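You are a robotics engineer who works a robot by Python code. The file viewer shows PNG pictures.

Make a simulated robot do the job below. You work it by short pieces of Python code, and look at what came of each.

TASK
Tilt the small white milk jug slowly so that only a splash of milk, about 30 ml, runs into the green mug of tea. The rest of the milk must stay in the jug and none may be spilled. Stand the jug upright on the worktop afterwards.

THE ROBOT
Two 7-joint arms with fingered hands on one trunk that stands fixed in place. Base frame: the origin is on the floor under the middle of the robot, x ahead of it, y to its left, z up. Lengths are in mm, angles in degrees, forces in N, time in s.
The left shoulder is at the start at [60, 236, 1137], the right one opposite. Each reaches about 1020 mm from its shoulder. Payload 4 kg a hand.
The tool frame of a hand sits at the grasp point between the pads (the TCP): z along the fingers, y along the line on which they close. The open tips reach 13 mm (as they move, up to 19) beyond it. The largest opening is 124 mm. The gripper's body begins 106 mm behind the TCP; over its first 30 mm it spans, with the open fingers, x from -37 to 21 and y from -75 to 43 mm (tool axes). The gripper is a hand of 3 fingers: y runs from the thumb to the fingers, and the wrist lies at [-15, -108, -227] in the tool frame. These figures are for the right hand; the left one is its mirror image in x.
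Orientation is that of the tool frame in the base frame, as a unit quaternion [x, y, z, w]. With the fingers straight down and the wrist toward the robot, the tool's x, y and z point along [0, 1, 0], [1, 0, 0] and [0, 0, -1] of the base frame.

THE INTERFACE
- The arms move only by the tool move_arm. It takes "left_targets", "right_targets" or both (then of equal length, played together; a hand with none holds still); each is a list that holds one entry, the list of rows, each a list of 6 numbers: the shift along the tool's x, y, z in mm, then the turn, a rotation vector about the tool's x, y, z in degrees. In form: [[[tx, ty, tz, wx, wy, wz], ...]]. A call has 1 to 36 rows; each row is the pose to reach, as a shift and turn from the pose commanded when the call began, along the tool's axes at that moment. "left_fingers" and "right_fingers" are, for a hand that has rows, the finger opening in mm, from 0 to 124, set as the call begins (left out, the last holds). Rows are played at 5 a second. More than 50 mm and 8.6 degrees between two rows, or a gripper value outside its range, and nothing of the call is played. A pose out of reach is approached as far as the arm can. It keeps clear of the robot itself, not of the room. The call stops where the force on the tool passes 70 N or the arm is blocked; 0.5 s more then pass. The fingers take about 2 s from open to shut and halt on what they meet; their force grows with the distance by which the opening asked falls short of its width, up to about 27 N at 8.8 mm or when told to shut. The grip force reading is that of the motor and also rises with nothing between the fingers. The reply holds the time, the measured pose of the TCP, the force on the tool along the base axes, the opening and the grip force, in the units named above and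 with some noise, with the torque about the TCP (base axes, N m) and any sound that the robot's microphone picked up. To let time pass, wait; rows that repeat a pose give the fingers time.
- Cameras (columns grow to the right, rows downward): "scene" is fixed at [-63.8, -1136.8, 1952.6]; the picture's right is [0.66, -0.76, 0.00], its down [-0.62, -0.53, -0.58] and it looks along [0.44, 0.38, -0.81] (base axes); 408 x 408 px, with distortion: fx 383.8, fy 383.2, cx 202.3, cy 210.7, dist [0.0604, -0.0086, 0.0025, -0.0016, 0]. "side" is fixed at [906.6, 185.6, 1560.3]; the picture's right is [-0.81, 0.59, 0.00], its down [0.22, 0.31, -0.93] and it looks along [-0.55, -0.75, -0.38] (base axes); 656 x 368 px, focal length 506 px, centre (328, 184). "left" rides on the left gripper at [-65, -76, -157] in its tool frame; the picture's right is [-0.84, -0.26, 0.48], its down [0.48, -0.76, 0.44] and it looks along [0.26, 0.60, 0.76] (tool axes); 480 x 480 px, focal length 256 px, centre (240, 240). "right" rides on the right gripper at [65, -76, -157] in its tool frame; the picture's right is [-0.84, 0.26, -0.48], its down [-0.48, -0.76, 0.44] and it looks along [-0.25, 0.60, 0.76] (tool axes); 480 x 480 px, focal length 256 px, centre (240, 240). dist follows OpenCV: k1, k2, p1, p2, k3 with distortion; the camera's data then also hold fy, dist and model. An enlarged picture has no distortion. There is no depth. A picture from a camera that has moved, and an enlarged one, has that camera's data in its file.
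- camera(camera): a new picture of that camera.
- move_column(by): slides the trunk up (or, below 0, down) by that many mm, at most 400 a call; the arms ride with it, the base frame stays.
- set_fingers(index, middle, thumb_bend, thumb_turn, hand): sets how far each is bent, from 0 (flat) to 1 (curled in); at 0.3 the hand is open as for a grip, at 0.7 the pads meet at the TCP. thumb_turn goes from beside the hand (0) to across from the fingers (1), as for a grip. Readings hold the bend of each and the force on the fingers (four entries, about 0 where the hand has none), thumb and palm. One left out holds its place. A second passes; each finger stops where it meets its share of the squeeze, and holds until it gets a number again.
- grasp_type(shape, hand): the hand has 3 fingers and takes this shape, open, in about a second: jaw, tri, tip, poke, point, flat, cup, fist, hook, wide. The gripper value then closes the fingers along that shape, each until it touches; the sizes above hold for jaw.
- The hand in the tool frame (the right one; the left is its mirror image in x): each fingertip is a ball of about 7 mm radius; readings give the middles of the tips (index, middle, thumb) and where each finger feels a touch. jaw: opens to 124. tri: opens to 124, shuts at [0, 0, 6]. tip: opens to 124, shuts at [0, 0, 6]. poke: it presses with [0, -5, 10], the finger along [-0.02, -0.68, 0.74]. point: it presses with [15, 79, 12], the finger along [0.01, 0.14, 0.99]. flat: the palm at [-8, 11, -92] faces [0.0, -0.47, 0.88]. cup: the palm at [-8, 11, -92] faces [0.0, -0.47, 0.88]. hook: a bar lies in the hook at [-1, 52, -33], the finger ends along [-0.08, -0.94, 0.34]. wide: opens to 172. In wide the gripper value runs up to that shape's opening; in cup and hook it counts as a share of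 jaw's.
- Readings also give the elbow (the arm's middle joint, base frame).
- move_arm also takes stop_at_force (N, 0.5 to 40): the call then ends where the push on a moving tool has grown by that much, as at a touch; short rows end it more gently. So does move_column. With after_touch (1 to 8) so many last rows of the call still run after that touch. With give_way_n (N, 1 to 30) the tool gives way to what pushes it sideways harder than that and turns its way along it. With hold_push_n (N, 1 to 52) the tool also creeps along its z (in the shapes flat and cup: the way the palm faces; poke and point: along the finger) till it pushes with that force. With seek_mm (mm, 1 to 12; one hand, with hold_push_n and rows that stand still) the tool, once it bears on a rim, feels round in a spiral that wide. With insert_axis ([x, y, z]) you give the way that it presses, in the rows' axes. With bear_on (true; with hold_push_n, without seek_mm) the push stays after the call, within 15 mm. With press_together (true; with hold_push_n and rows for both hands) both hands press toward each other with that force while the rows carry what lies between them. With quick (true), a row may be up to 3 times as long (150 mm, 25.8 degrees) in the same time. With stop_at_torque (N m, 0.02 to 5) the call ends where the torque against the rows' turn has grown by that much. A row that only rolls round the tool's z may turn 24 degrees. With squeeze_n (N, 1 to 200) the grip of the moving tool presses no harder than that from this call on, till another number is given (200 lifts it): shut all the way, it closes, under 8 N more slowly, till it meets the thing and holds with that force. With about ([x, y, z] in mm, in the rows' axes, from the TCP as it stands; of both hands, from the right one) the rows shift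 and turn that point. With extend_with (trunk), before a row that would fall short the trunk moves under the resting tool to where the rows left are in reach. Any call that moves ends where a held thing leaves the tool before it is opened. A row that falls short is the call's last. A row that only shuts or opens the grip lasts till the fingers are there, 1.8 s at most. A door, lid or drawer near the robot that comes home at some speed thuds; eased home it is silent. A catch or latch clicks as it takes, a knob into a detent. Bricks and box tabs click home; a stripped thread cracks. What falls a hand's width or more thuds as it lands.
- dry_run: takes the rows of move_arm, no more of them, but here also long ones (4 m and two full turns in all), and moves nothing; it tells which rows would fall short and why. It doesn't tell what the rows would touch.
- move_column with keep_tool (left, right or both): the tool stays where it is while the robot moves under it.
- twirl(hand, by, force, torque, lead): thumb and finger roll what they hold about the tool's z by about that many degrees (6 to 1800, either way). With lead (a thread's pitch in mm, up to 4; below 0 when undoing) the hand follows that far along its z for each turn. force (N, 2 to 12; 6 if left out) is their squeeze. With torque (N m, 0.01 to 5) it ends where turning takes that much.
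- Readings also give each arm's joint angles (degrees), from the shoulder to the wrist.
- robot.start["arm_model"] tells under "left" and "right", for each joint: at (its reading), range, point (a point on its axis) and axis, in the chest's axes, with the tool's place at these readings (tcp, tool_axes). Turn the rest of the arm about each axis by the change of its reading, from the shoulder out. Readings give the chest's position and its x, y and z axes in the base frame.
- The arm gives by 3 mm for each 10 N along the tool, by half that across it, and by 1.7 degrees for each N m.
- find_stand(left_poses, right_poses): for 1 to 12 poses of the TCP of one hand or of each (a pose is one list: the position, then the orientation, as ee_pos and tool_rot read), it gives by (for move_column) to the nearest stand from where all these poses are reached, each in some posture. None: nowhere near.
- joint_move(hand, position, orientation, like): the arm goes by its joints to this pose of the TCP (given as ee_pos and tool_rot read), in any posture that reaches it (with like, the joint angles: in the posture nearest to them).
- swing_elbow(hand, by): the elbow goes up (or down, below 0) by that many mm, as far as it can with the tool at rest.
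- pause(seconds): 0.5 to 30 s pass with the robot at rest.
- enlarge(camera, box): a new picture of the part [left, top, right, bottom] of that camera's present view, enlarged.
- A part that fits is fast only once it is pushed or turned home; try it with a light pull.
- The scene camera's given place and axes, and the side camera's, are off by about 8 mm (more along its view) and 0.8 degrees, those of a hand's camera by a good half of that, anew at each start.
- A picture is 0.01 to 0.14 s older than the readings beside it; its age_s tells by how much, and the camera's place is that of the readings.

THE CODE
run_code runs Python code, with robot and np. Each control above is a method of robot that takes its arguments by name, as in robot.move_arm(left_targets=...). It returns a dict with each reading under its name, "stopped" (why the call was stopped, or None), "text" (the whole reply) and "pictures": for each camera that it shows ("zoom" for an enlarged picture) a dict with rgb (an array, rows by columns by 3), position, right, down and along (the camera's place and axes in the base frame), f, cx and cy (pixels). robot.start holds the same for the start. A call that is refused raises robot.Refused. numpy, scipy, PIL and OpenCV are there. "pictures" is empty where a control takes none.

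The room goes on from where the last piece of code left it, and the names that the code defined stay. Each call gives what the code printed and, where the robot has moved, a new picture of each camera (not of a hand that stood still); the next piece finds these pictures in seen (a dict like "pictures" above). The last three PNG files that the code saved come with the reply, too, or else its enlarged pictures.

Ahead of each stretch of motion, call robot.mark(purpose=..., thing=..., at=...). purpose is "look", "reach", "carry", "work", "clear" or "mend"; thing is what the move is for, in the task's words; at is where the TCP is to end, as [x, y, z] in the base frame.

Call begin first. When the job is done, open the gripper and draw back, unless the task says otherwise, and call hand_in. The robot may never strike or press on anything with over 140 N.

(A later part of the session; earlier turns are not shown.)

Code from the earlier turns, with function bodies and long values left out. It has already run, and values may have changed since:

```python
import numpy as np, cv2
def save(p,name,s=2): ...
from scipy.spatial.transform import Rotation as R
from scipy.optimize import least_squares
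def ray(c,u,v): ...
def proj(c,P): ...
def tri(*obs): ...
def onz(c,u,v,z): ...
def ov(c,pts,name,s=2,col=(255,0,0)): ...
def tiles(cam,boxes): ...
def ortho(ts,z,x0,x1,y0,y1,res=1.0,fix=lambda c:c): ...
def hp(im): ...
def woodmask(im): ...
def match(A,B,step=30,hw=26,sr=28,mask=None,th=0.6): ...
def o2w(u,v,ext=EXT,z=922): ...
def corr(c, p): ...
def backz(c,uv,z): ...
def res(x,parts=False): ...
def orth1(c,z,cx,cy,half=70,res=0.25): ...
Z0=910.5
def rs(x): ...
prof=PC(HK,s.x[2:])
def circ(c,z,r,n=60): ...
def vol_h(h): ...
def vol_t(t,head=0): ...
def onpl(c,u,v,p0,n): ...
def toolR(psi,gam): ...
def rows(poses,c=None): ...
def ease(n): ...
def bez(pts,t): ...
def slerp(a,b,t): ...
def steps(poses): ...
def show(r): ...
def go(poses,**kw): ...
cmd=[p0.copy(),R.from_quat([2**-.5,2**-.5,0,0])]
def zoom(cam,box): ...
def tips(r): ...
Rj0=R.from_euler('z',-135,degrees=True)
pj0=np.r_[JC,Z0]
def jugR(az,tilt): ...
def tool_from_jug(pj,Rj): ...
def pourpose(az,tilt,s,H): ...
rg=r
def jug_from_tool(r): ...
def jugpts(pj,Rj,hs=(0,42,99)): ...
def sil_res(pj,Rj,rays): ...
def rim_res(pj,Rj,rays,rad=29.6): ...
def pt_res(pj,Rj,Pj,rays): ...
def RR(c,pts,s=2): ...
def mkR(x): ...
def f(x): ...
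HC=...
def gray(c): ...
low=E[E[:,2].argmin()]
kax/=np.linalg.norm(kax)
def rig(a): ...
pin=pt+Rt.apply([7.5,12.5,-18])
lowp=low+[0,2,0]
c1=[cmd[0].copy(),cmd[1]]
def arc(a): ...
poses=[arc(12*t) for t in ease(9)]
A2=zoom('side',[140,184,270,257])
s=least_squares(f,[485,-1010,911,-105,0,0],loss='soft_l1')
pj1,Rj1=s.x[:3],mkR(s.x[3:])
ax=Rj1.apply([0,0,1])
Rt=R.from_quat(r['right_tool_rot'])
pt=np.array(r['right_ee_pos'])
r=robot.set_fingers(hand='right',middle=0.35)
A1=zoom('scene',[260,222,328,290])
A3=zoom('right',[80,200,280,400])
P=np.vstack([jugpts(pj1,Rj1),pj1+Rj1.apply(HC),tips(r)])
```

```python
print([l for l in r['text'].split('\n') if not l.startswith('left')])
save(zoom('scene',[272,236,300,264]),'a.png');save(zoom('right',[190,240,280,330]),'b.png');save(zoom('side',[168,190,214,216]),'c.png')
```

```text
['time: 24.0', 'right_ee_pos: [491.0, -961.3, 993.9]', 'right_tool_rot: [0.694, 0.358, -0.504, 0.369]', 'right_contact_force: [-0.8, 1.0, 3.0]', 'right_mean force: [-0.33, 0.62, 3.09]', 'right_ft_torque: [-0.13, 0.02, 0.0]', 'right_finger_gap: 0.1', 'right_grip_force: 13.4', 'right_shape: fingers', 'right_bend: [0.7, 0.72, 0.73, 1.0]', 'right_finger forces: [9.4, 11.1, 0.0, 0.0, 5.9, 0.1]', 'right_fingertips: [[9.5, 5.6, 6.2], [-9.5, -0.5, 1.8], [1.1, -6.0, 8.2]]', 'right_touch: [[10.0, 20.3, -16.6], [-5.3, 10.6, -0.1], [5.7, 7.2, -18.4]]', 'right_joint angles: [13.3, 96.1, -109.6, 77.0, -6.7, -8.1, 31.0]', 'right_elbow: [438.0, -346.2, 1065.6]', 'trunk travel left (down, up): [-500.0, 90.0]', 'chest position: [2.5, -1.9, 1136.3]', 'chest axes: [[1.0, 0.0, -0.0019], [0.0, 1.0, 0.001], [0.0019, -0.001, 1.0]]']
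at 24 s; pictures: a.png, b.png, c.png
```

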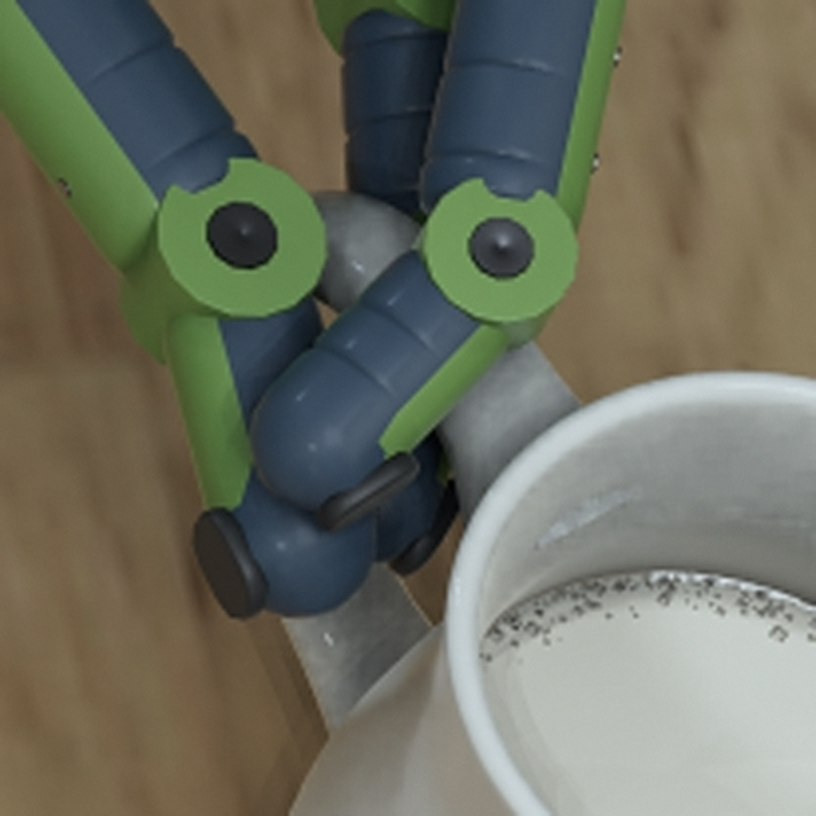

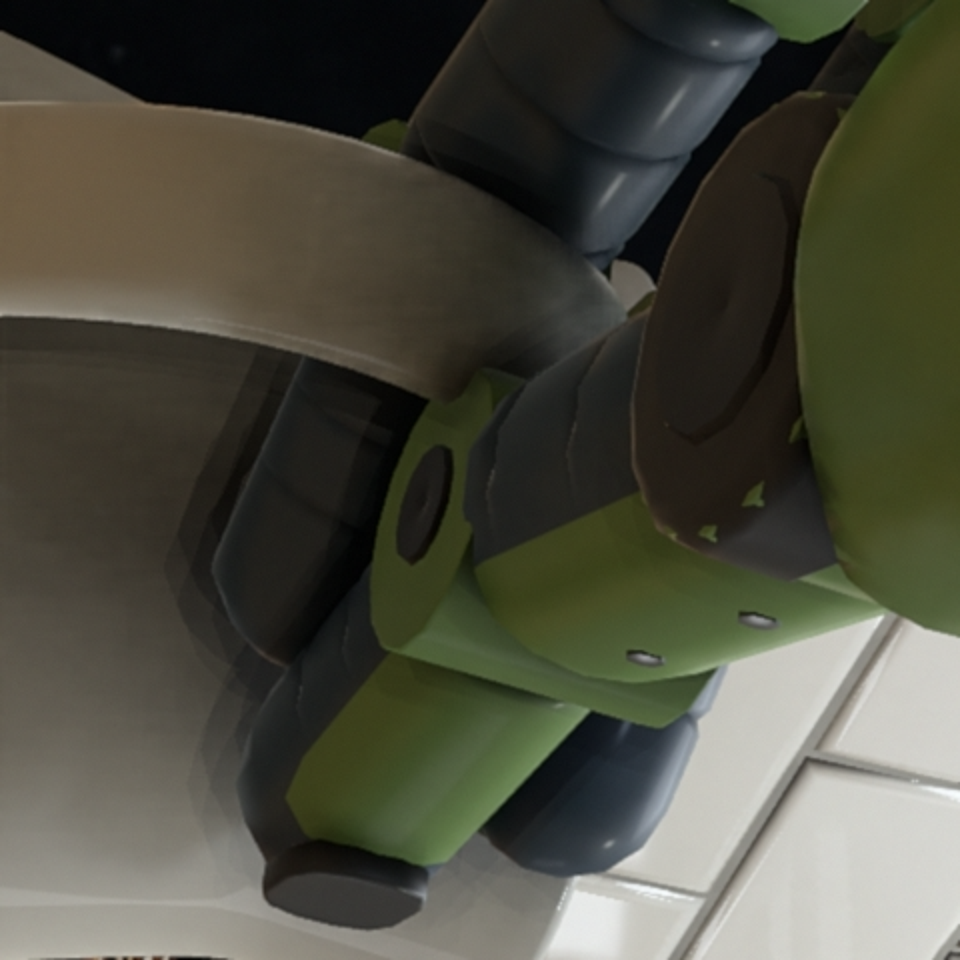

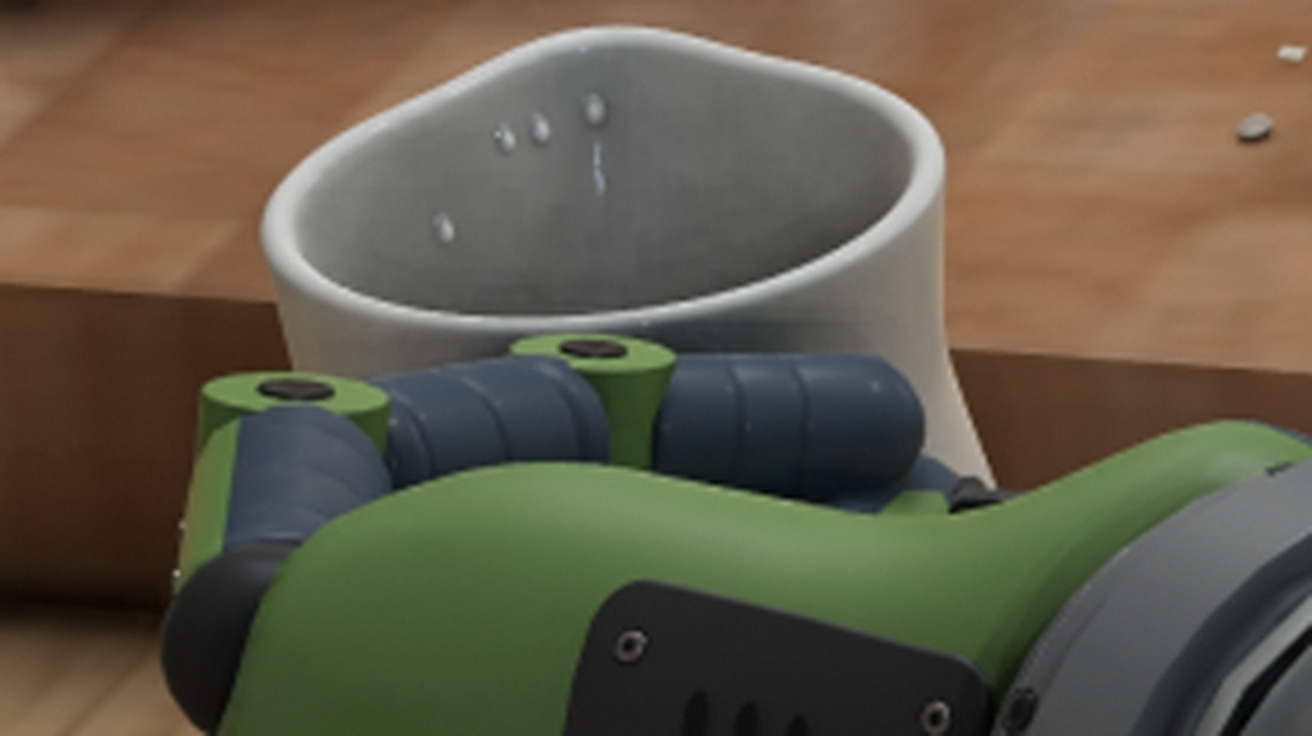

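```python
r=robot.set_fingers(hand='right',index=0.35,middle=0.72,thumb_bend=0.35);show(r)
A1=zoom('scene',[260,222,328,290]);A3=zoom('right',[80,200,280,400])
P=np.vstack([jugpts(pj1,Rj1),pj1+Rj1.apply(HC),tips(r)])
ov(A1,P,'a.png');ov(A3,P,'c.png')
```

```text
stopped None
time 25.4
right_ee_pos [492.1, -961.8, 993.2]
right_tool_rot [0.695, 0.358, -0.503, 0.368]
right_contact_force [-1.2, 2.3, 3.4]
right_mean force [-1.15, 2.11, 4.48]
right_ft_torque [0.07, -0.06, -0.03]
right_finger_gap 17.0
right_grip_force 8.9
right_shape fingers
right_bend [0.61, 0.71, 0.8, 1.0]
right_finger forces [7.9, 9.8, 0.0, 0.1, 0.0, 0.0]
right_fingertips [[8.3, 17.5, 9.3], [-10.2, 2.9, 3.0], [0.7, -14.5, 10.8]]
right_touch [[4.5, 21.5, 11.8], [-4.8, 19.4, -1.6], None]
right_joint angles [13.1, 95.8, -109.3, 77.1, -6.9, -8.2, 31.0]
right_elbow [438.4, -347.7, 1069.1]
chest position [2.5, -1.8, 1136.3]
err [-2.4  0.5  4. ] [-0.01  0.16  0.11]
at 25 s; pictures: scene, right, side, a.png, c.png
```

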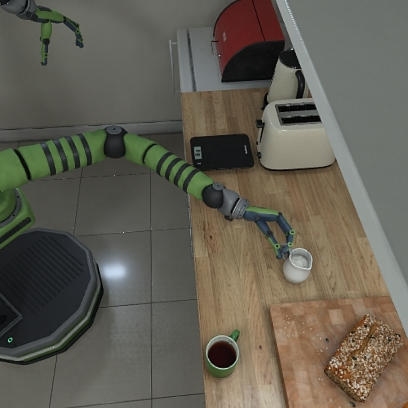

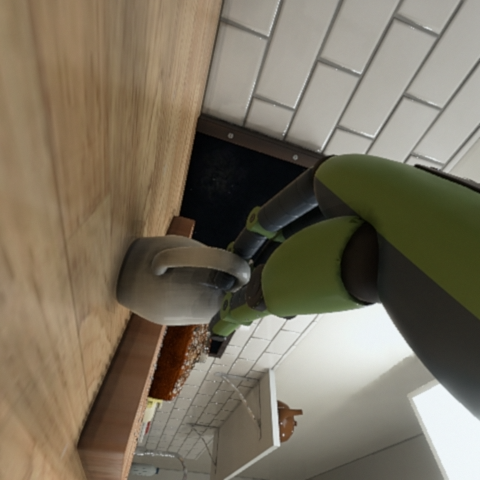

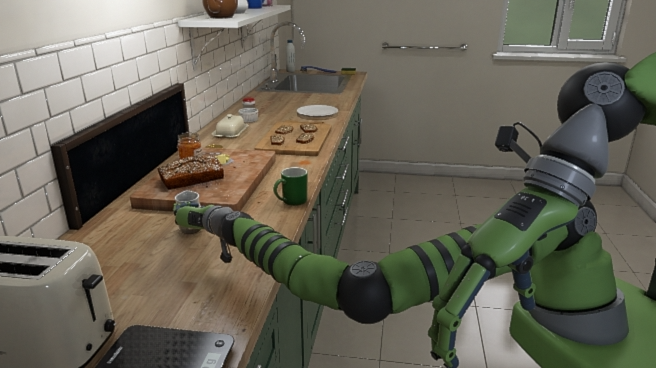

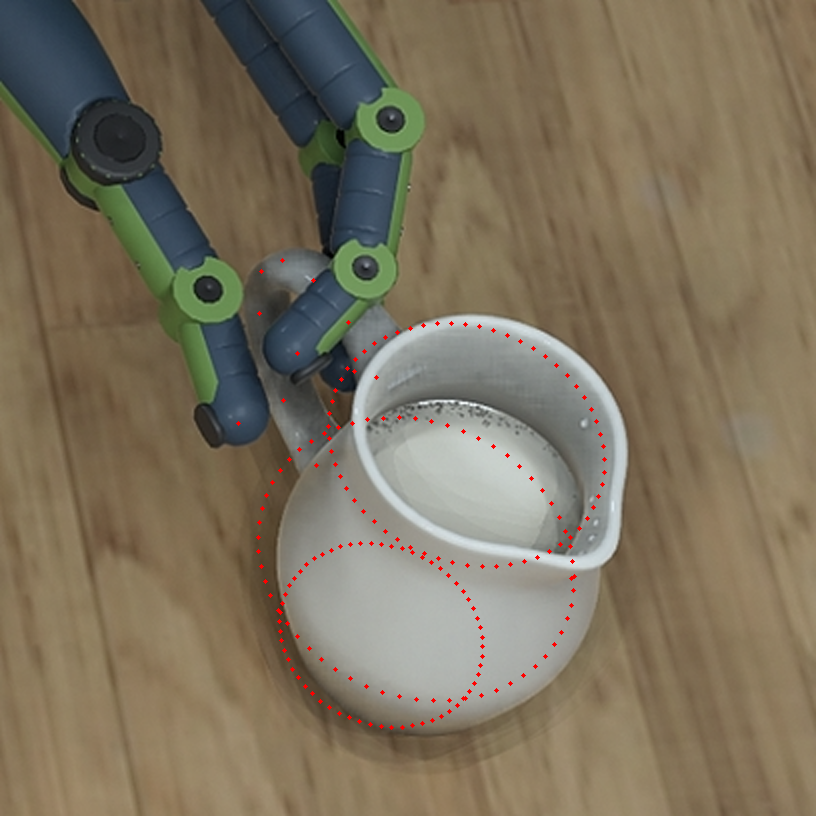

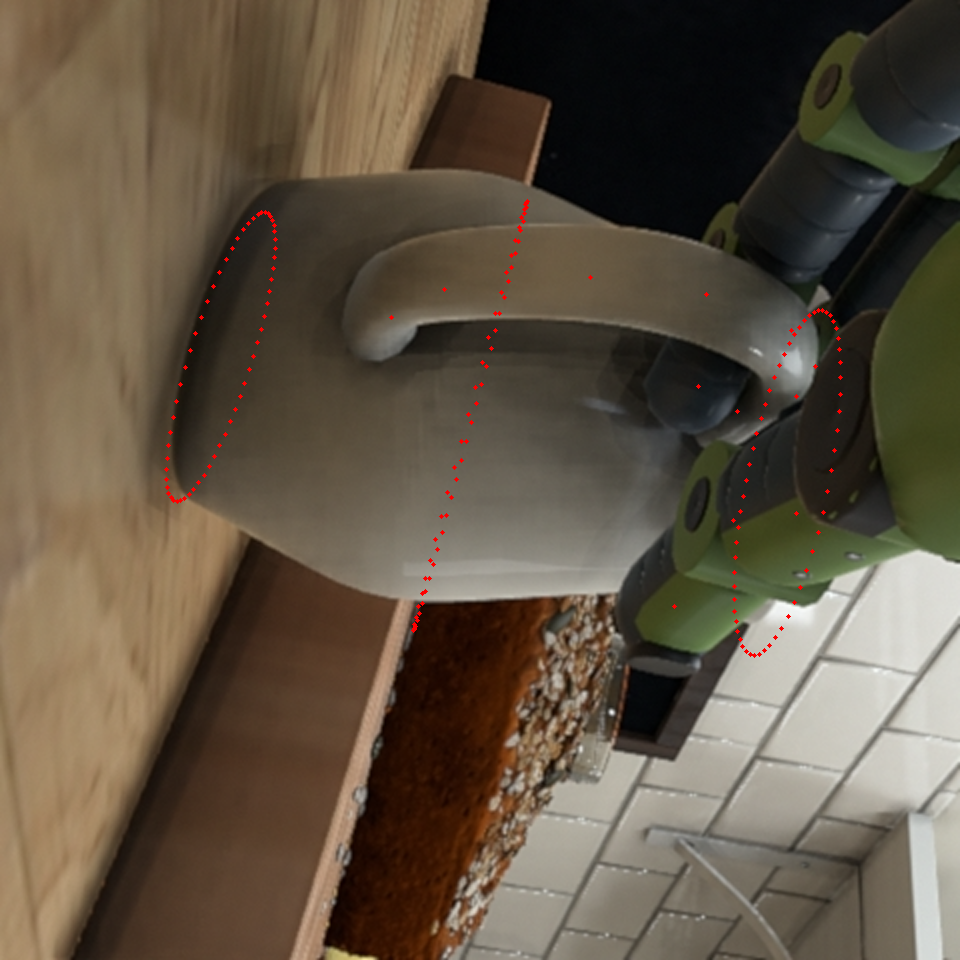

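```python
a=cmd[0].copy();b=a+cmd[1].apply([-2.0,0,-6])
robot.mark(purpose='mend',thing='milk jug',at=b.round().tolist())
r=go([(a+(b-a)*t,cmd[1]) for t in ease(3)]);show(r)
A1=zoom('scene',[260,222,328,290]);A3=zoom('right',[80,200,280,400])
P=np.vstack([jugpts(pj1,Rj1),pj1+Rj1.apply(HC),tips(r)])
ov(A1,P,'a.png');ov(A3,P,'c.png')
```

```text
stopped None
time 26.6
right_ee_pos [496.4, -956.8, 992.2]
right_tool_rot [0.695, 0.361, -0.503, 0.365]
right_contact_force [-0.2, -0.2, -2.2]
right_ft_torque [0.14, 0.04, 0.01]
right_finger_gap 27.8
right_grip_force 6.4
right_shape fingers
right_bend [0.56, 0.71, 0.4, 1.0]
right_finger forces [7.5, 4.6, 0.1, 0.0, 0.0, 0.0]
right_fingertips [[8.3, 24.8, 8.7], [-10.0, 3.4, 3.7], [-0.6, -16.2, 10.5]]
right_touch [[4.3, 29.6, 10.2], [-3.9, 26.0, -3.7], None]
right_joint angles [12.4, 95.5, -108.8, 77.4, -7.4, -8.0, 30.6]
right_elbow [438.5, -341.6, 1070.1]
right joints allow a turn about the tool's z of [90.0, -100.0]
chest position [3.0, -2.1, 1136.8]
err [-0.3  0.5 -0.3] [0.4  0.41 0.17]
at 27 s; pictures: scene, right, side, a.png, c.png
```

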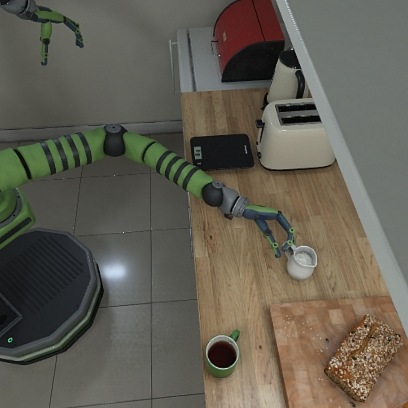

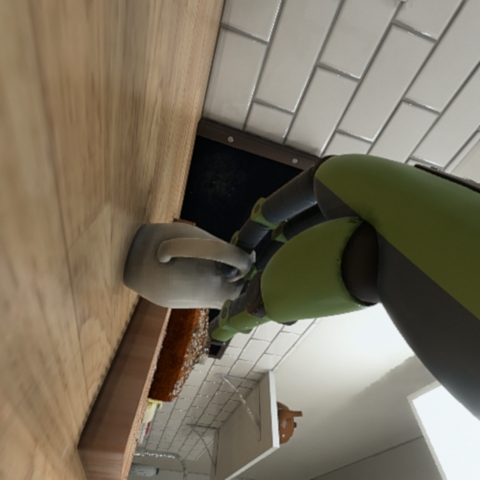

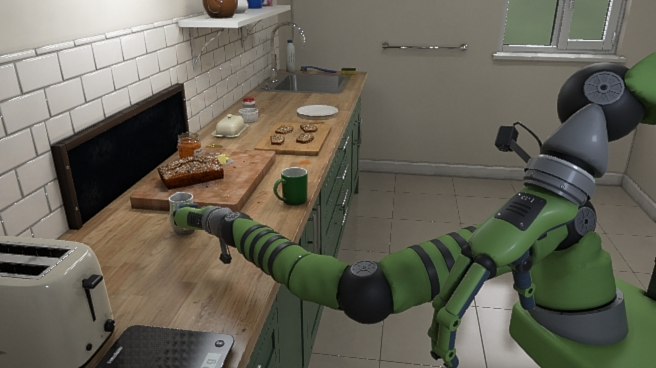

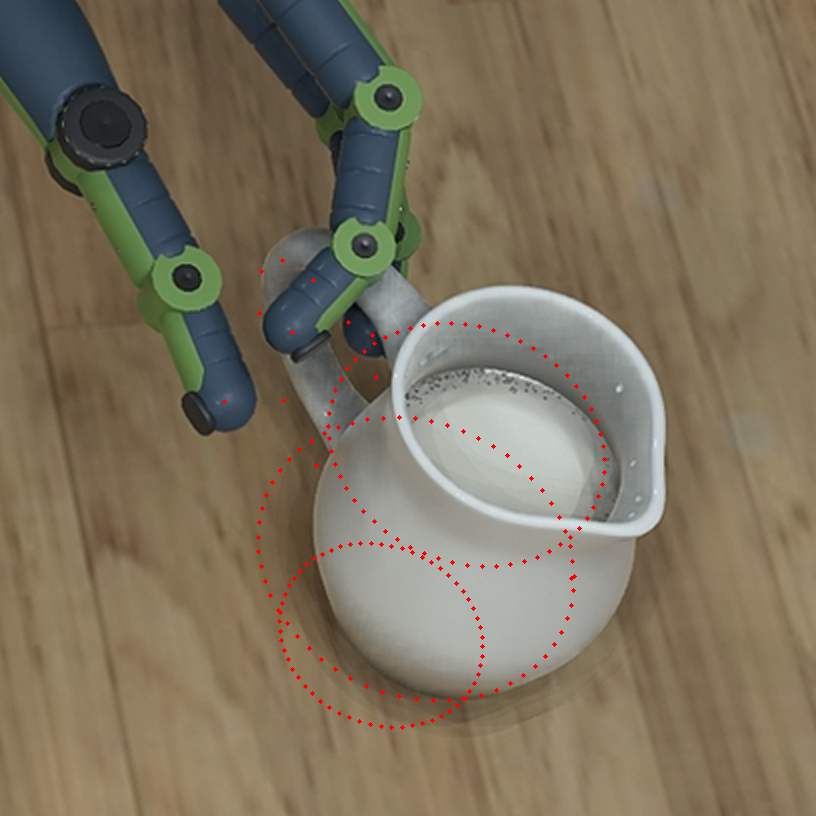

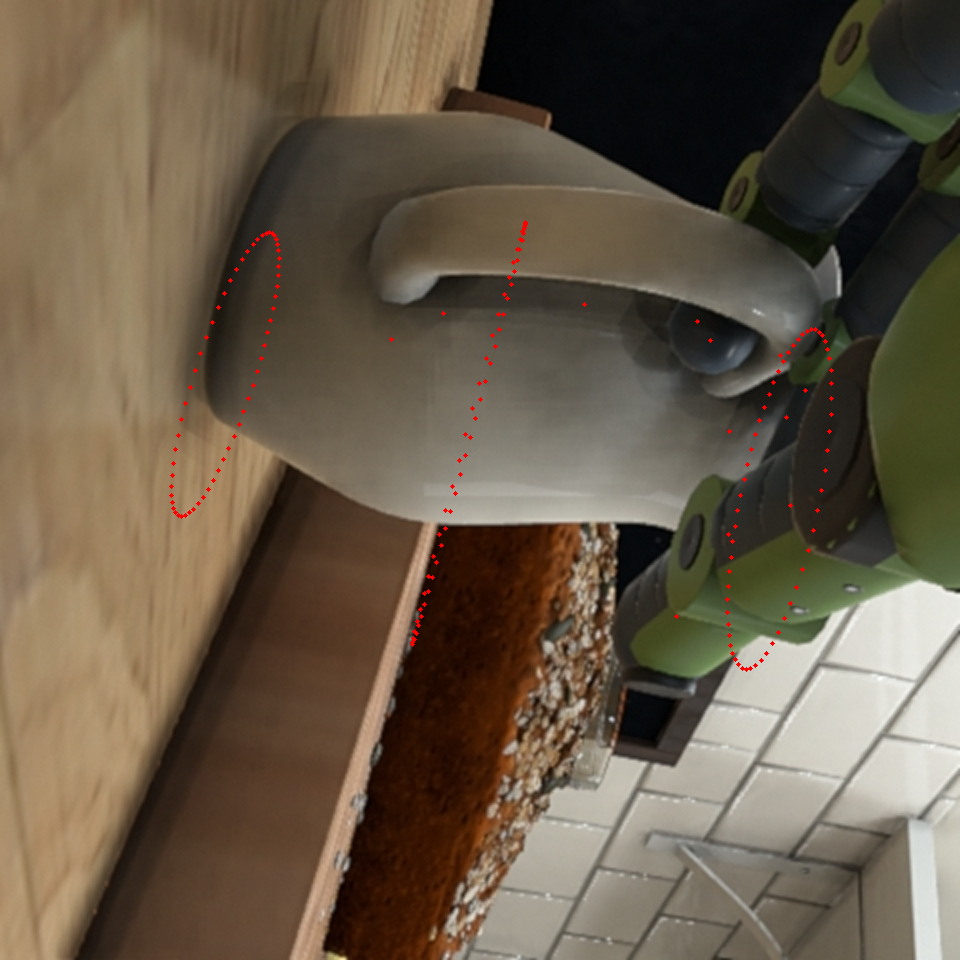

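```python
yv=cmd[1].apply([0,1,0]);psi=np.degrees(np.arctan2(yv[1],yv[0]));print(psi,yv,cmd[1].apply([0,0,1]))
pv=np.array([-3.9,26,-3.7]);Pw=cmd[0]+cmd[1].apply(pv);Ra=cmd[1];Rb=toolR(psi,27)
print(np.degrees((Ra.inv()*Rb).as_rotvec()))
poses=[(Pw-slerp(Ra,Rb,t).apply(pv),slerp(Ra,Rb,t)) for t in ease(8)]
robot.mark(purpose='mend',thing='milk jug',at=poses[-1][0].round().tolist())
r=go(poses);show(r)
A1=zoom('scene',[264,220,332,288]);A3=zoom('right',[80,180,280,380])
save(A1,'a.png');save(A3,'c.png')
```

```text
-28.68466200637998 [ 0.86684005 -0.4742795   0.15377669] [-0.43684946 -0.87113591 -0.22424266]
[ 3.04137629 13.85525815 -8.32961815]
stopped None
time 29.1
right_ee_pos [494.7, -953.7, 998.5]
right_tool_rot [0.734, 0.434, -0.45, 0.266]
right_contact_force [0.6, 0.2, 1.0]
right_ft_torque [-0.01, 0.0, 0.0]
right_finger_gap 68.7
right_grip_force 0.1
right_shape fingers
right_bend [0.35, 0.71, 0.4, 1.0]
right_finger forces [0.0, 0.1, 0.1, 0.1, 0.1, 0.0]
right_fingertips [[8.0, 61.5, 4.7], [-10.3, 1.2, 2.1], [-1.3, -21.9, 11.2]]
right_joint angles [10.4, 68.5, -83.1, 75.3, -29.3, -4.8, 20.0]
right_elbow [417.4, -384.9, 1233.0]
right joints allow a turn about the tool's z of [100.0, -80.0]
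chest position [2.8, -2.0, 1136.9]
err [-1.7  2.1  2.6] [-0.01  0.01 -0.13]
at 29 s; pictures: scene, right, side, a.png, c.png
```

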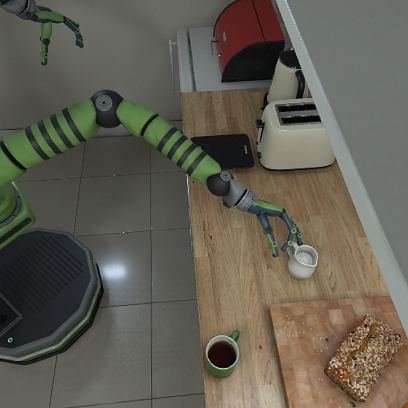

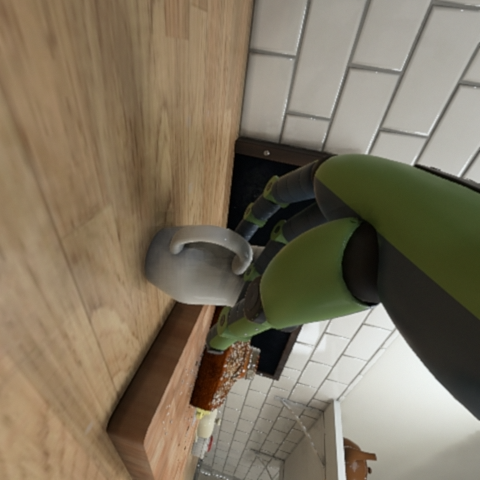

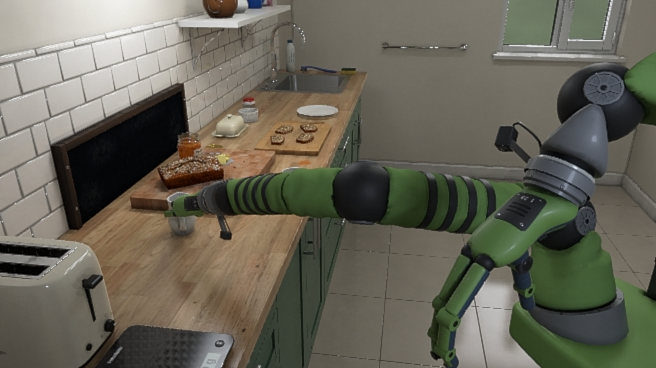

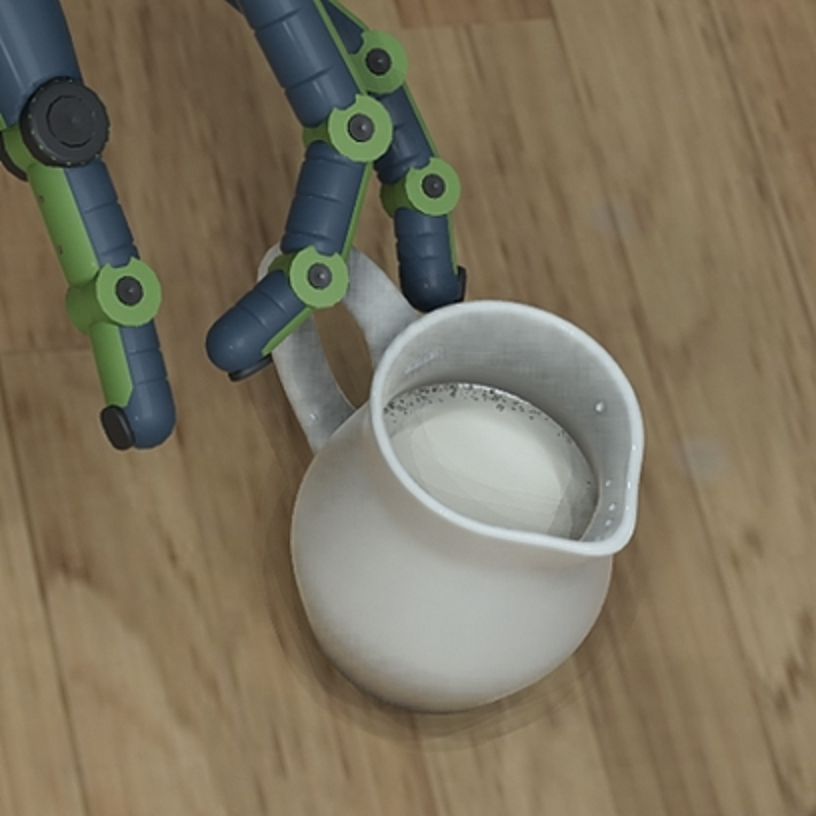

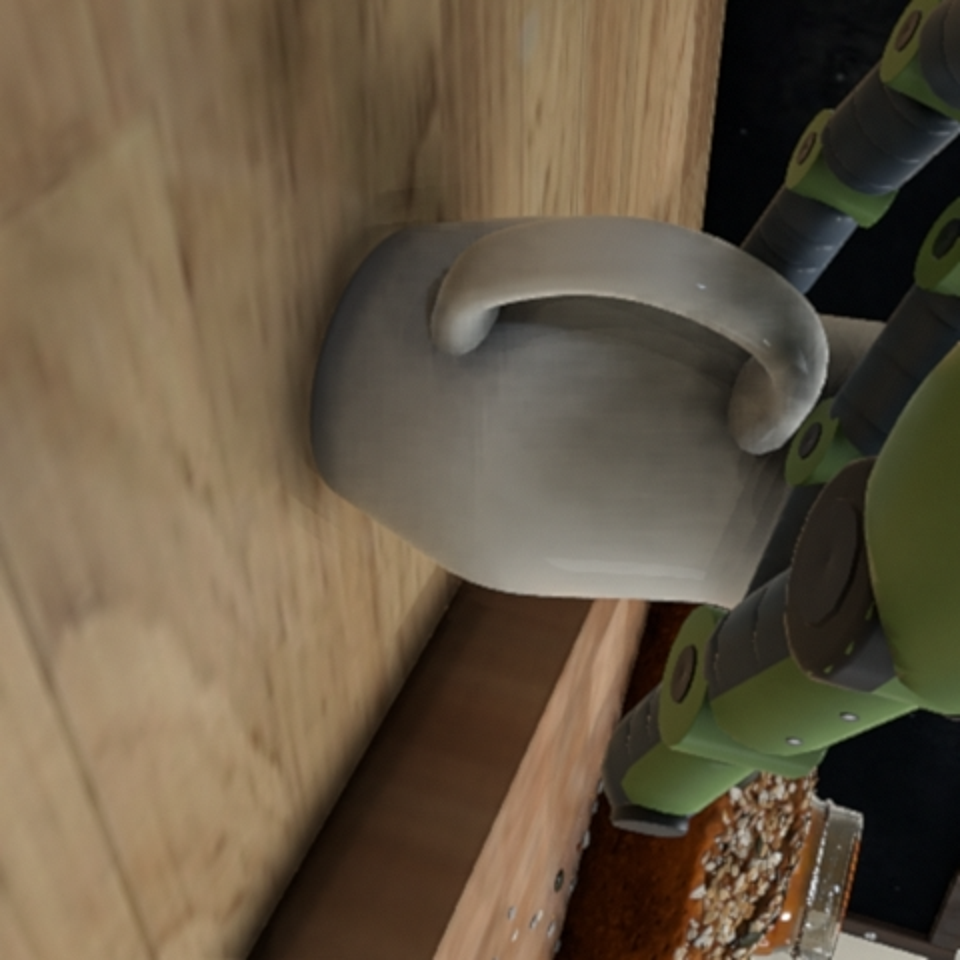

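```python
silr=RR(A1,[(291,545),(300,490),(322,448),(310,620),(365,688),(440,714),(510,696),(580,640),(610,575)])+RR(A3,[(400,232),(335,305),(311,420),(328,487),(400,535),(470,583),(560,597),(650,599),(860,321)])
rimr=RR(A1,[(376,405),(392,354),(440,314),(495,305),(560,321),(610,363),(637,425),(398,470),(445,513)])
tipr=RR(A1,[(611,547)])
def f2(x):
    pj,Rj=np.r_[x[:2],Z0],mkR([x[2],0,0]);return np.r_[0.6*sil_res(pj,Rj,silr),rim_res(pj,Rj,rimr),pt_res(pj,Rj,[38.4,0,99.5],tipr)]
s=least_squares(f2,[505,-1012,-110],loss='soft_l1');print(s.x.round(1),s.fun.round(1))
pj1,Rj1=np.r_[s.x[:2],Z0],mkR([s.x[2],0,0]);AZ1=s.x[2]
Rt=R.from_quat(r['right_tool_rot']);pt=np.array(r['right_ee_pos'])
print('tips in jug',Rj1.inv().apply(tips(r)-pj1).round(1))
print('handle in tool',Rt.inv().apply(pj1+Rj1.apply(HC)-pt).round(1))
print('axis in tool',Rt.inv().apply(pj1+Rj1.apply([[0,0,40],[0,0,70],[0,0,99]])-pt).round(1))
cb=zoom('scene',[255,200,350,295]);Rq=R.from_quat(rg['right_tool_rot']);pq=np.array(rg['right_ee_pos'])
for nm,u,v,xx in [('tMCP',308,437,-12),('tIP',325,565,-9),('ttip',303,650,0),('mMCP',455,272,-20),('mPIP',594,390,-23),('mDIP',599,501,-20),('iPIP',536,400,8),
   ('palm',300,298,-15),('palm',340,305,-15),('palm',385,310,-15),('palm',420,303,-15),('tmeta',312,330,0),('tmeta',324,390,0),('tprox',337,510,0),('handle',410,348,0)]:
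    print(nm,Rq.inv().apply(onpl(cb,u/2,v/2,pq+Rq.apply([xx,0,0]),Rq.apply([1,0,0]))-pq).round(1))
print('handle then',Rq.inv().apply(pj0+Rj0.apply(HC)-pq).round(1),Rq.inv().apply(pj0+[0,0,38]-pq).round(1))
print([(h,round(float(prof(h)),1)) for h in range(20,60,3)])
```

```text
[  515.5 -1019.3  -110.6] [ 0.1 -0.  -0.3 -0.2 -0.4  0.2  0.3  0.  -0.2 -0.6  0.3  0.3  1.   0.3
  1.1  0.6  0.7 -0.7 -0.2 -0.4  0.2  0.6  1.1  0.6  0.3 -0.1  0.1  0.5
 -0.3  0.3]
tips in jug [[-44.8  18.3  78.7]
 [-47.5 -42.2  96.2]
 [-46.9 -65.7  84.1]]
handle in tool [[ -3.6  45.6  18.9]
 [ -3.1  43.7   4.8]
 [  4.   41.8  -6.6]
 [ 15.   40.3 -12.9]
 [ 28.7  39.6 -11.4]
 [ 40.2  40.1  -1.5]
 [ 49.2  42.4  20.7]
 [ 48.4  44.7  38.1]]
axis in tool [[ 21.2  49.8  64.1]
 [ -5.5  49.8  50.5]
 [-31.4  49.8  37.3]]
tMCP [-12.  -27.2 -61.3]
tIP [ -9.  -34.1 -19.8]
ttip [ -0.  -46.9   5.4]
mMCP [-20.   36.2 -98.2]
mPIP [-23.   68.5 -47.5]
mDIP [-20.   59.4 -12.2]
iPIP [  8.   62.7 -46.6]
palm [ -15.   -16.2 -105.5]
palm [-15.   -3.7 -99.2]
palm [-15.   10.8 -93.1]
palm [-15.   23.3 -91.7]
tmeta [  0.   -9.5 -93.1]
tmeta [ -0.  -12.  -73.1]
tprox [ -0.  -20.6 -34.2]
handle [  0.   21.7 -77.3]
handle then [[-22.6   9.8 -44.9]
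 [-21.5  13.2 -58.8]
 [-13.9  16.7 -69.4]
 [ -2.8  19.5 -74.9]
 [ 10.7  20.8 -72.6]
 [ 21.7  19.9 -62.2]
 [ 29.7  15.7 -39.9]
 [ 28.2  11.6 -22.9]] [1.9 2.2 1.9]
[(20, 33.9), (23, 34.8), (26, 35.6), (29, 36.3), (32, 36.7), (35, 36.9), (38, 37.1), (41, 37.2), (44, 37.1), (47, 36.5), (50, 35.8), (53, 35.1), (56, 34.3), (59, 33.5)]
at 29 s; pictures: 117_zoom.png
```

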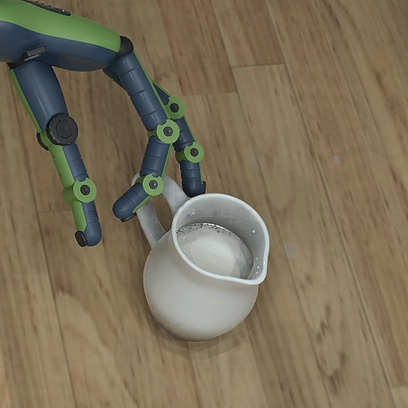

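```python
def tangent_hr(c,pts,pj,Rj):
    out=[]
    for o,d in RR(c,pts):
        o2=Rj.inv().apply(o-pj);d2=Rj.inv().apply(d)
        t=-(o2[:2]@d2[:2])/(d2[:2]@d2[:2]);P=o2+t*d2;out.append((round(P[2],1),round(np.hypot(*P[:2]),1)))
    return out,np.degrees(np.arcsin(d2[2])).round(1)
ct=zoom('side',[140,180,240,236]);pjt,Rjt=np.array([483.6,-1008.6,924.4]),mkR([-124,27.3,-16.1])
for pts in ([(850,556),(859,520),(861,480),(863,430),(861,390),(852,355),(830,315),(800,260),(770,205)],[(592,617),(560,575),(530,535),(505,485),(492,440),(488,390),(487,330),(485,280)]):
    print(np.array(tangent_hr(ct,pts,pjt,Rjt)[0]).tolist(),tangent_hr(ct,pts,pjt,Rjt)[1])
pts=[(328,487),(365,512),(400,535),(440,563),(470,583),(510,594),(560,597),(600,598),(650,599),(720,606)]
print(np.array(tangent_hr(A3,pts,pj1,Rj1)[0]).tolist(),tangent_hr(A3,pts,pj1,Rj1)[1])
```

```text
[[0.2, 24.8], [6.9, 28.6], [14.8, 31.2], [24.7, 34.5], [32.9, 36.3], [40.5, 36.6], [49.8, 34.6], [62.7, 31.8], [75.5, 29.1]] 6.2
[[3.0, 28.2], [13.2, 32.0], [22.8, 35.5], [34.2, 37.5], [43.9, 37.5], [54.1, 35.5], [66.2, 32.4], [76.3, 30.0]] 6.2
[[-0.6, 28.4], [8.4, 31.1], [16.7, 33.5], [26.3, 36.6], [33.3, 38.7], [41.4, 38.6], [50.8, 36.7], [58.2, 34.9], [67.4, 32.7], [80.6, 30.5]] -5.2
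at 29 s; pictures: 118_zoom.png
```

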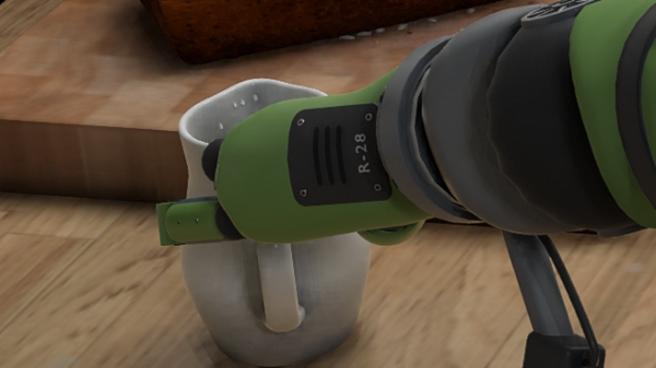

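```python
e0=np.array([-1.6,1.0,2.3])
Rg=toolR(AZ1+90+2,27);zt=Rg.apply([0,0,1])
Gm=pj1+[0,0,32]-Rg.apply([0,4,-8]);G=Gm-e0
print('handle',Rg.inv().apply(pj1+Rj1.apply(HC)-Gm).round(1));print('cam h',(Gm+Rg.apply([65,-76,-157]))[2]-Z0, 'TCP',Gm)
robot.mark(purpose='mend',thing='milk jug',at=G.round().tolist())
a=cmd[0].copy();Ra=cmd[1];yv=Rg.apply([0,1,0])
up=a+[0,0,24]+3*yv
r=go([(a+(up-a)*t,Ra) for t in ease(4)]);print(r['right_finger forces'],r['right_fingertips'],r['stopped'])
mid=up+yv*((G-up)@yv)
ts=ease(16)
poses=[(bez([up,mid,mid,mid+(G-mid)*0.5+[0,0,-8],G-14*zt],t),slerp(Ra,Rg,min(1,t*1.8))) for t in ts]
for i,(p,q) in enumerate(poses):
    if i%2: print(i,q.inv().apply(pj1+[0,0,38]-p-e0).round(),q.inv().apply(pj1+[0,0,99]-p-e0).round())
```

```text
handle [[-31.8   5.  -57.1]
 [-31.2   5.5 -71.4]
 [-24.    5.9 -82.8]
 [-13.    6.3 -89.2]
 [  0.7   6.5 -87.7]
 [ 12.1   6.4 -77.9]
 [ 21.1   5.8 -55.5]
 [ 20.2   5.3 -38. ]]
cam h 41.72916038894857 TCP [  509.39079473 -1024.82103692   938.868076  ]
[0.0, 0.0, 0.0, 0.0, 0.1, 0.0] [[8.0, 61.5, 4.7], [-10.3, 1.2, 2.1], [-2.2, -25.6, 11.1]] None
1 [44. 41. 77.] [-11.  41.  49.]
3 [42. 28. 79.] [-12.  28.  51.]
5 [39. 16. 76.] [-16.  16.  49.]
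7 [31.  7. 65.] [-24.   7.  37.]
9 [18.  4. 44.] [-36.   4.  16.]
11 [ 5.  4. 22.] [-49.   4.  -6.]
13 [-3.  4.  8.] [-57.   4. -20.]
15 [-5.  4.  3.] [-60.   4. -24.]
at 30 s; pictures: scene, right, side
```

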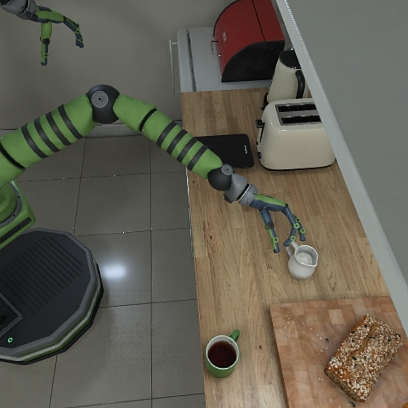

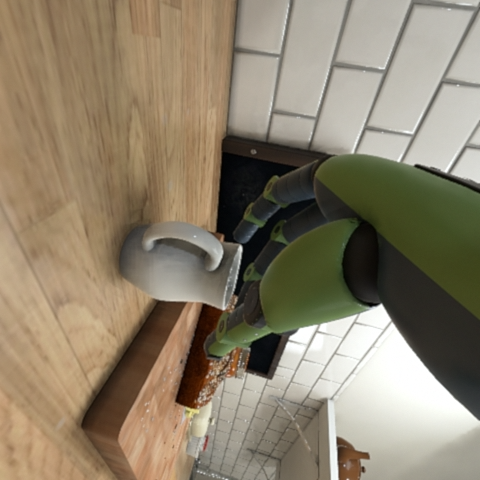

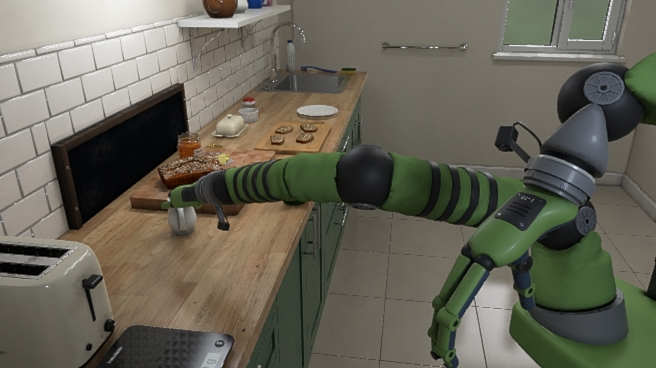

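```python
r=go([(up+(mid-up)*t,slerp(Ra,Rg,t)) for t in ease(8)],right_fingers=108,squeeze_n=200)
print(r['right_fingertips'],r['right_shape'],r['stopped'])
ft=np.array(r['right_fingertips'])
if ft[0,1]>55 and ft[1,1]>55 and ft[2,1]<-55:
    G1=G-4*zt
    r=go([(bez([mid,mid+(G1-mid)*0.5+[0,0,-8],G1],t),Rg) for t in ease(11)])
show(r)
jp=jugpts(pj1,Rj1,(0,38,99));hp_=pj1+Rj1.apply(HC)
a=zoom('right',[110,130,350,370]);ov(a,np.vstack([jp,hp_,tips(r)]),'a.png')
b=zoom('scene',[255,200,350,295]);ov(b,np.vstack([jp[120:],hp_,tips(r)]),'b.png')
Rt=R.from_quat(r['right_tool_rot']);pt=np.array(r['right_ee_pos'])
print('centre',Rt.inv().apply(pj1+[0,0,32]-pt).round(1))
```

```text
[[8.0, 61.5, 4.7], [-8.8, 60.6, 4.7], [-0.3, -61.7, 2.9]] jaw None
stopped None
time 35.1
right_ee_pos [510.3, -1019.9, 940.2]
right_tool_rot [0.692, 0.497, -0.426, 0.304]
right_contact_force [0.4, 0.5, 0.1]
right_ft_torque [0.02, -0.04, 0.0]
right_finger_gap 106.4
right_grip_force 0.0
right_shape jaw
right_bend [0.35, 0.35, 0.37, 0.98]
right_finger forces [0.1, 0.0, 0.1, 0.0, 0.0, 0.0]
right_fingertips [[8.0, 61.5, 4.7], [-8.8, 60.6, 4.7], [-0.3, -61.7, 2.9]]
right_joint angles [24.0, 72.9, -79.9, 61.4, -28.2, -13.9, 17.8]
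right_elbow [391.7, -453.6, 1177.3]
right joints allow a turn about the tool's z of [90.0, -10.0]
chest position [2.7, -2.2, 1136.9]
err [-1.8  2.5  1.8] [-0.07  0.19 -0.16]
centre [-1.1  4.7 -3. ]
at 35 s; pictures: scene, right, side, a.png, b.png
```

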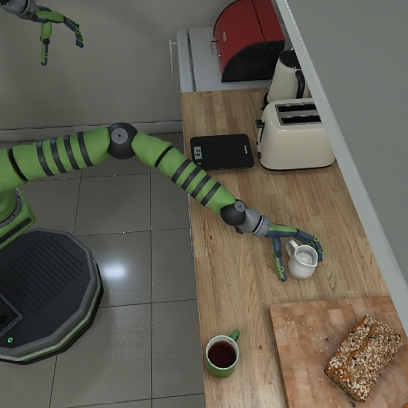

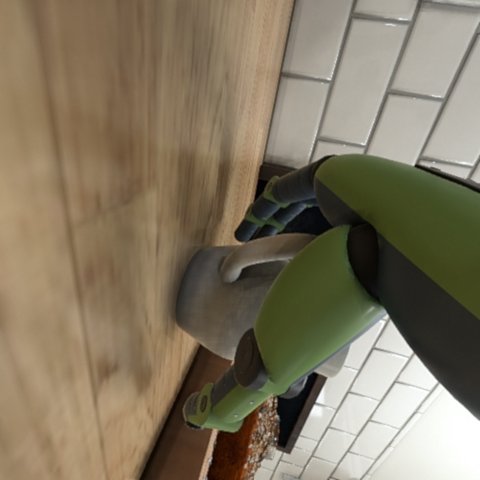

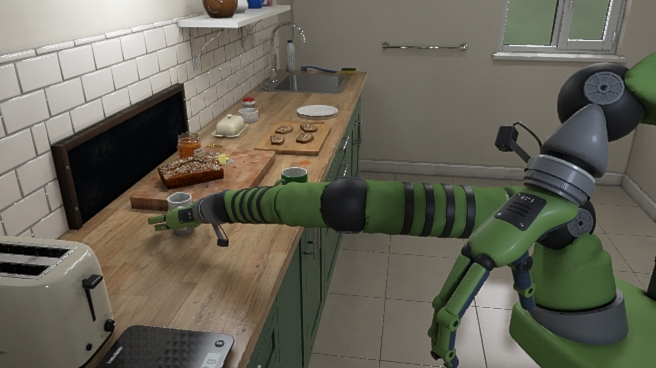

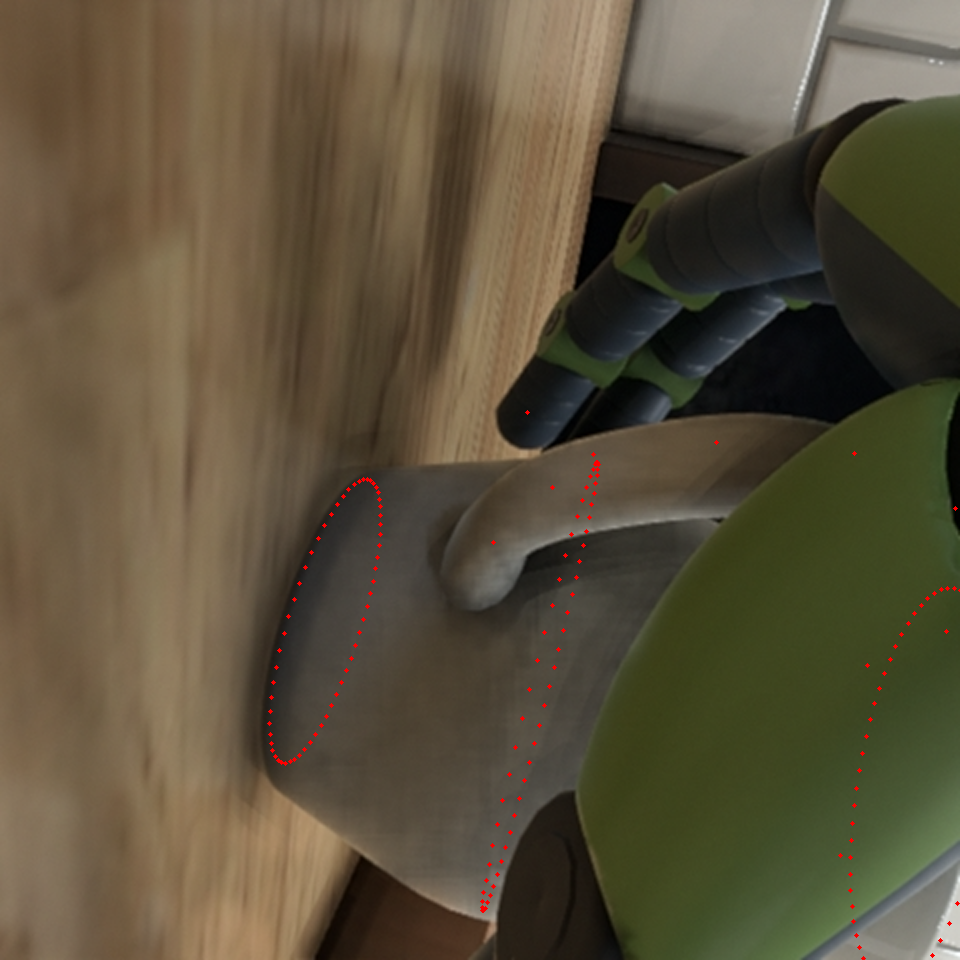

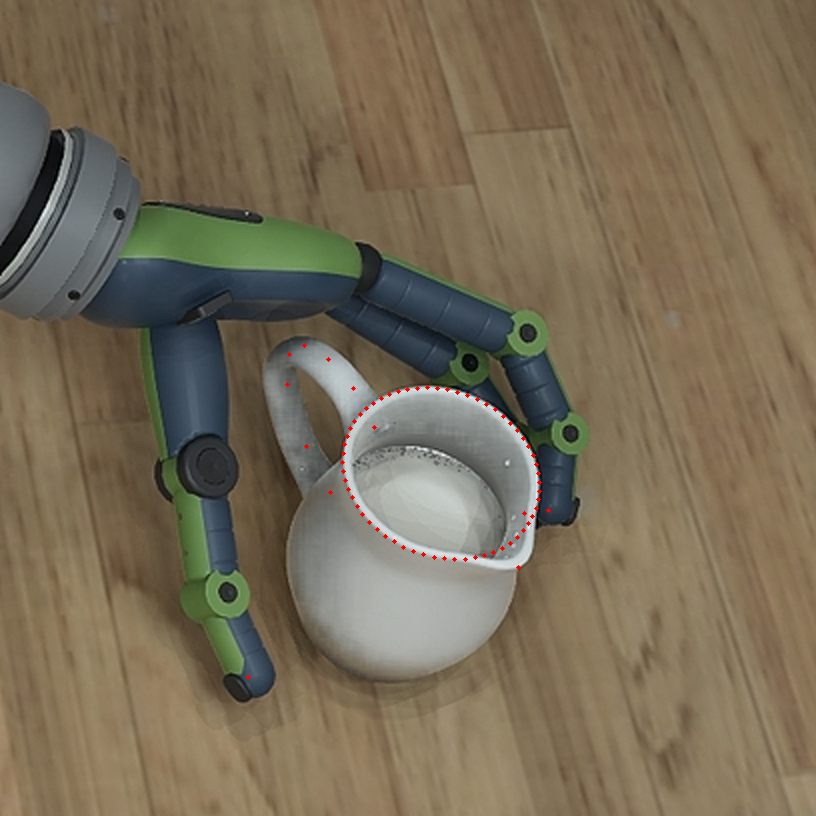

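```python
G=cmd[0]+5.8*zt
robot.mark(purpose='mend',thing='milk jug',at=G.round().tolist())
a=cmd[0].copy()
r=go([(a+(G-a)*t,Rg) for t in ease(2)],right_fingers=90)
print(r['right_finger forces'])
r=go([(G,Rg)],right_fingers=0,squeeze_n=18);show(r)
a=zoom('right',[110,130,350,370]);ov(a,np.vstack([jp,hp_,tips(r)]),'a.png')
b=zoom('scene',[255,200,350,295]);ov(b,np.vstack([jp[120:],hp_,tips(r)]),'b.png')
Rt=R.from_quat(r['right_tool_rot']);pt=np.array(r['right_ee_pos'])
print('centre',Rt.inv().apply(pj1+[0,0,32]-pt).round(1))
print('touch in jug',Rj1.inv().apply(pt+Rt.apply([t for t in r['right_touch'] if t])-pj1).round(1))
print('tips in jug',Rj1.inv().apply(tips(r)-pj1).round(1))
```

```text
[0.1, 0.1, 0.0, 0.1, 0.0, 0.0]
stopped None
time 37.5
right_ee_pos [509.2, -1025.3, 939.2]
right_tool_rot [0.692, 0.497, -0.426, 0.304]
right_contact_force [-0.2, 0.9, -1.2]
right_mean force [0.16, 0.36, 0.24]
right_ft_torque [-0.05, -0.1, 0.01]
right_finger_gap 81.0
right_grip_force 18.1
right_shape jaw
right_bend [0.48, 0.47, 0.4, 0.99]
right_finger forces [10.2, 6.1, 0.1, 0.0, 16.9, 0.1]
right_fingertips [[7.4, 40.1, 4.7], [-8.4, 42.9, 5.0], [0.3, -47.7, 8.3]]
right_touch [[6.9, 36.6, 4.3], [-10.7, 38.9, 3.8], [0.0, -29.9, -22.9]]
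right_joint angles [25.1, 73.1, -79.5, 60.1, -28.2, -13.6, 17.9]
right_elbow [389.6, -456.7, 1172.7]
right joints allow a turn about the tool's z of [90.0, 0.0]
chest position [2.7, -2.2, 1136.9]
err [-1.3  2.   3.4] [-0.07  0.19 -0.16]
centre [ 0.5  4.  -8.3]
touch in jug [[  7.3  32.8  20.5]
 [ 14.8  35.4  36.4]
 [-11.7 -34.3  39.1]]
tips in jug [[  7.3  36.3  19.9]
 [ 14.7  39.4  33.8]
 [ 16.6 -51.2  24.8]]
at 37 s; pictures: scene, right, side, a.png, b.png
```

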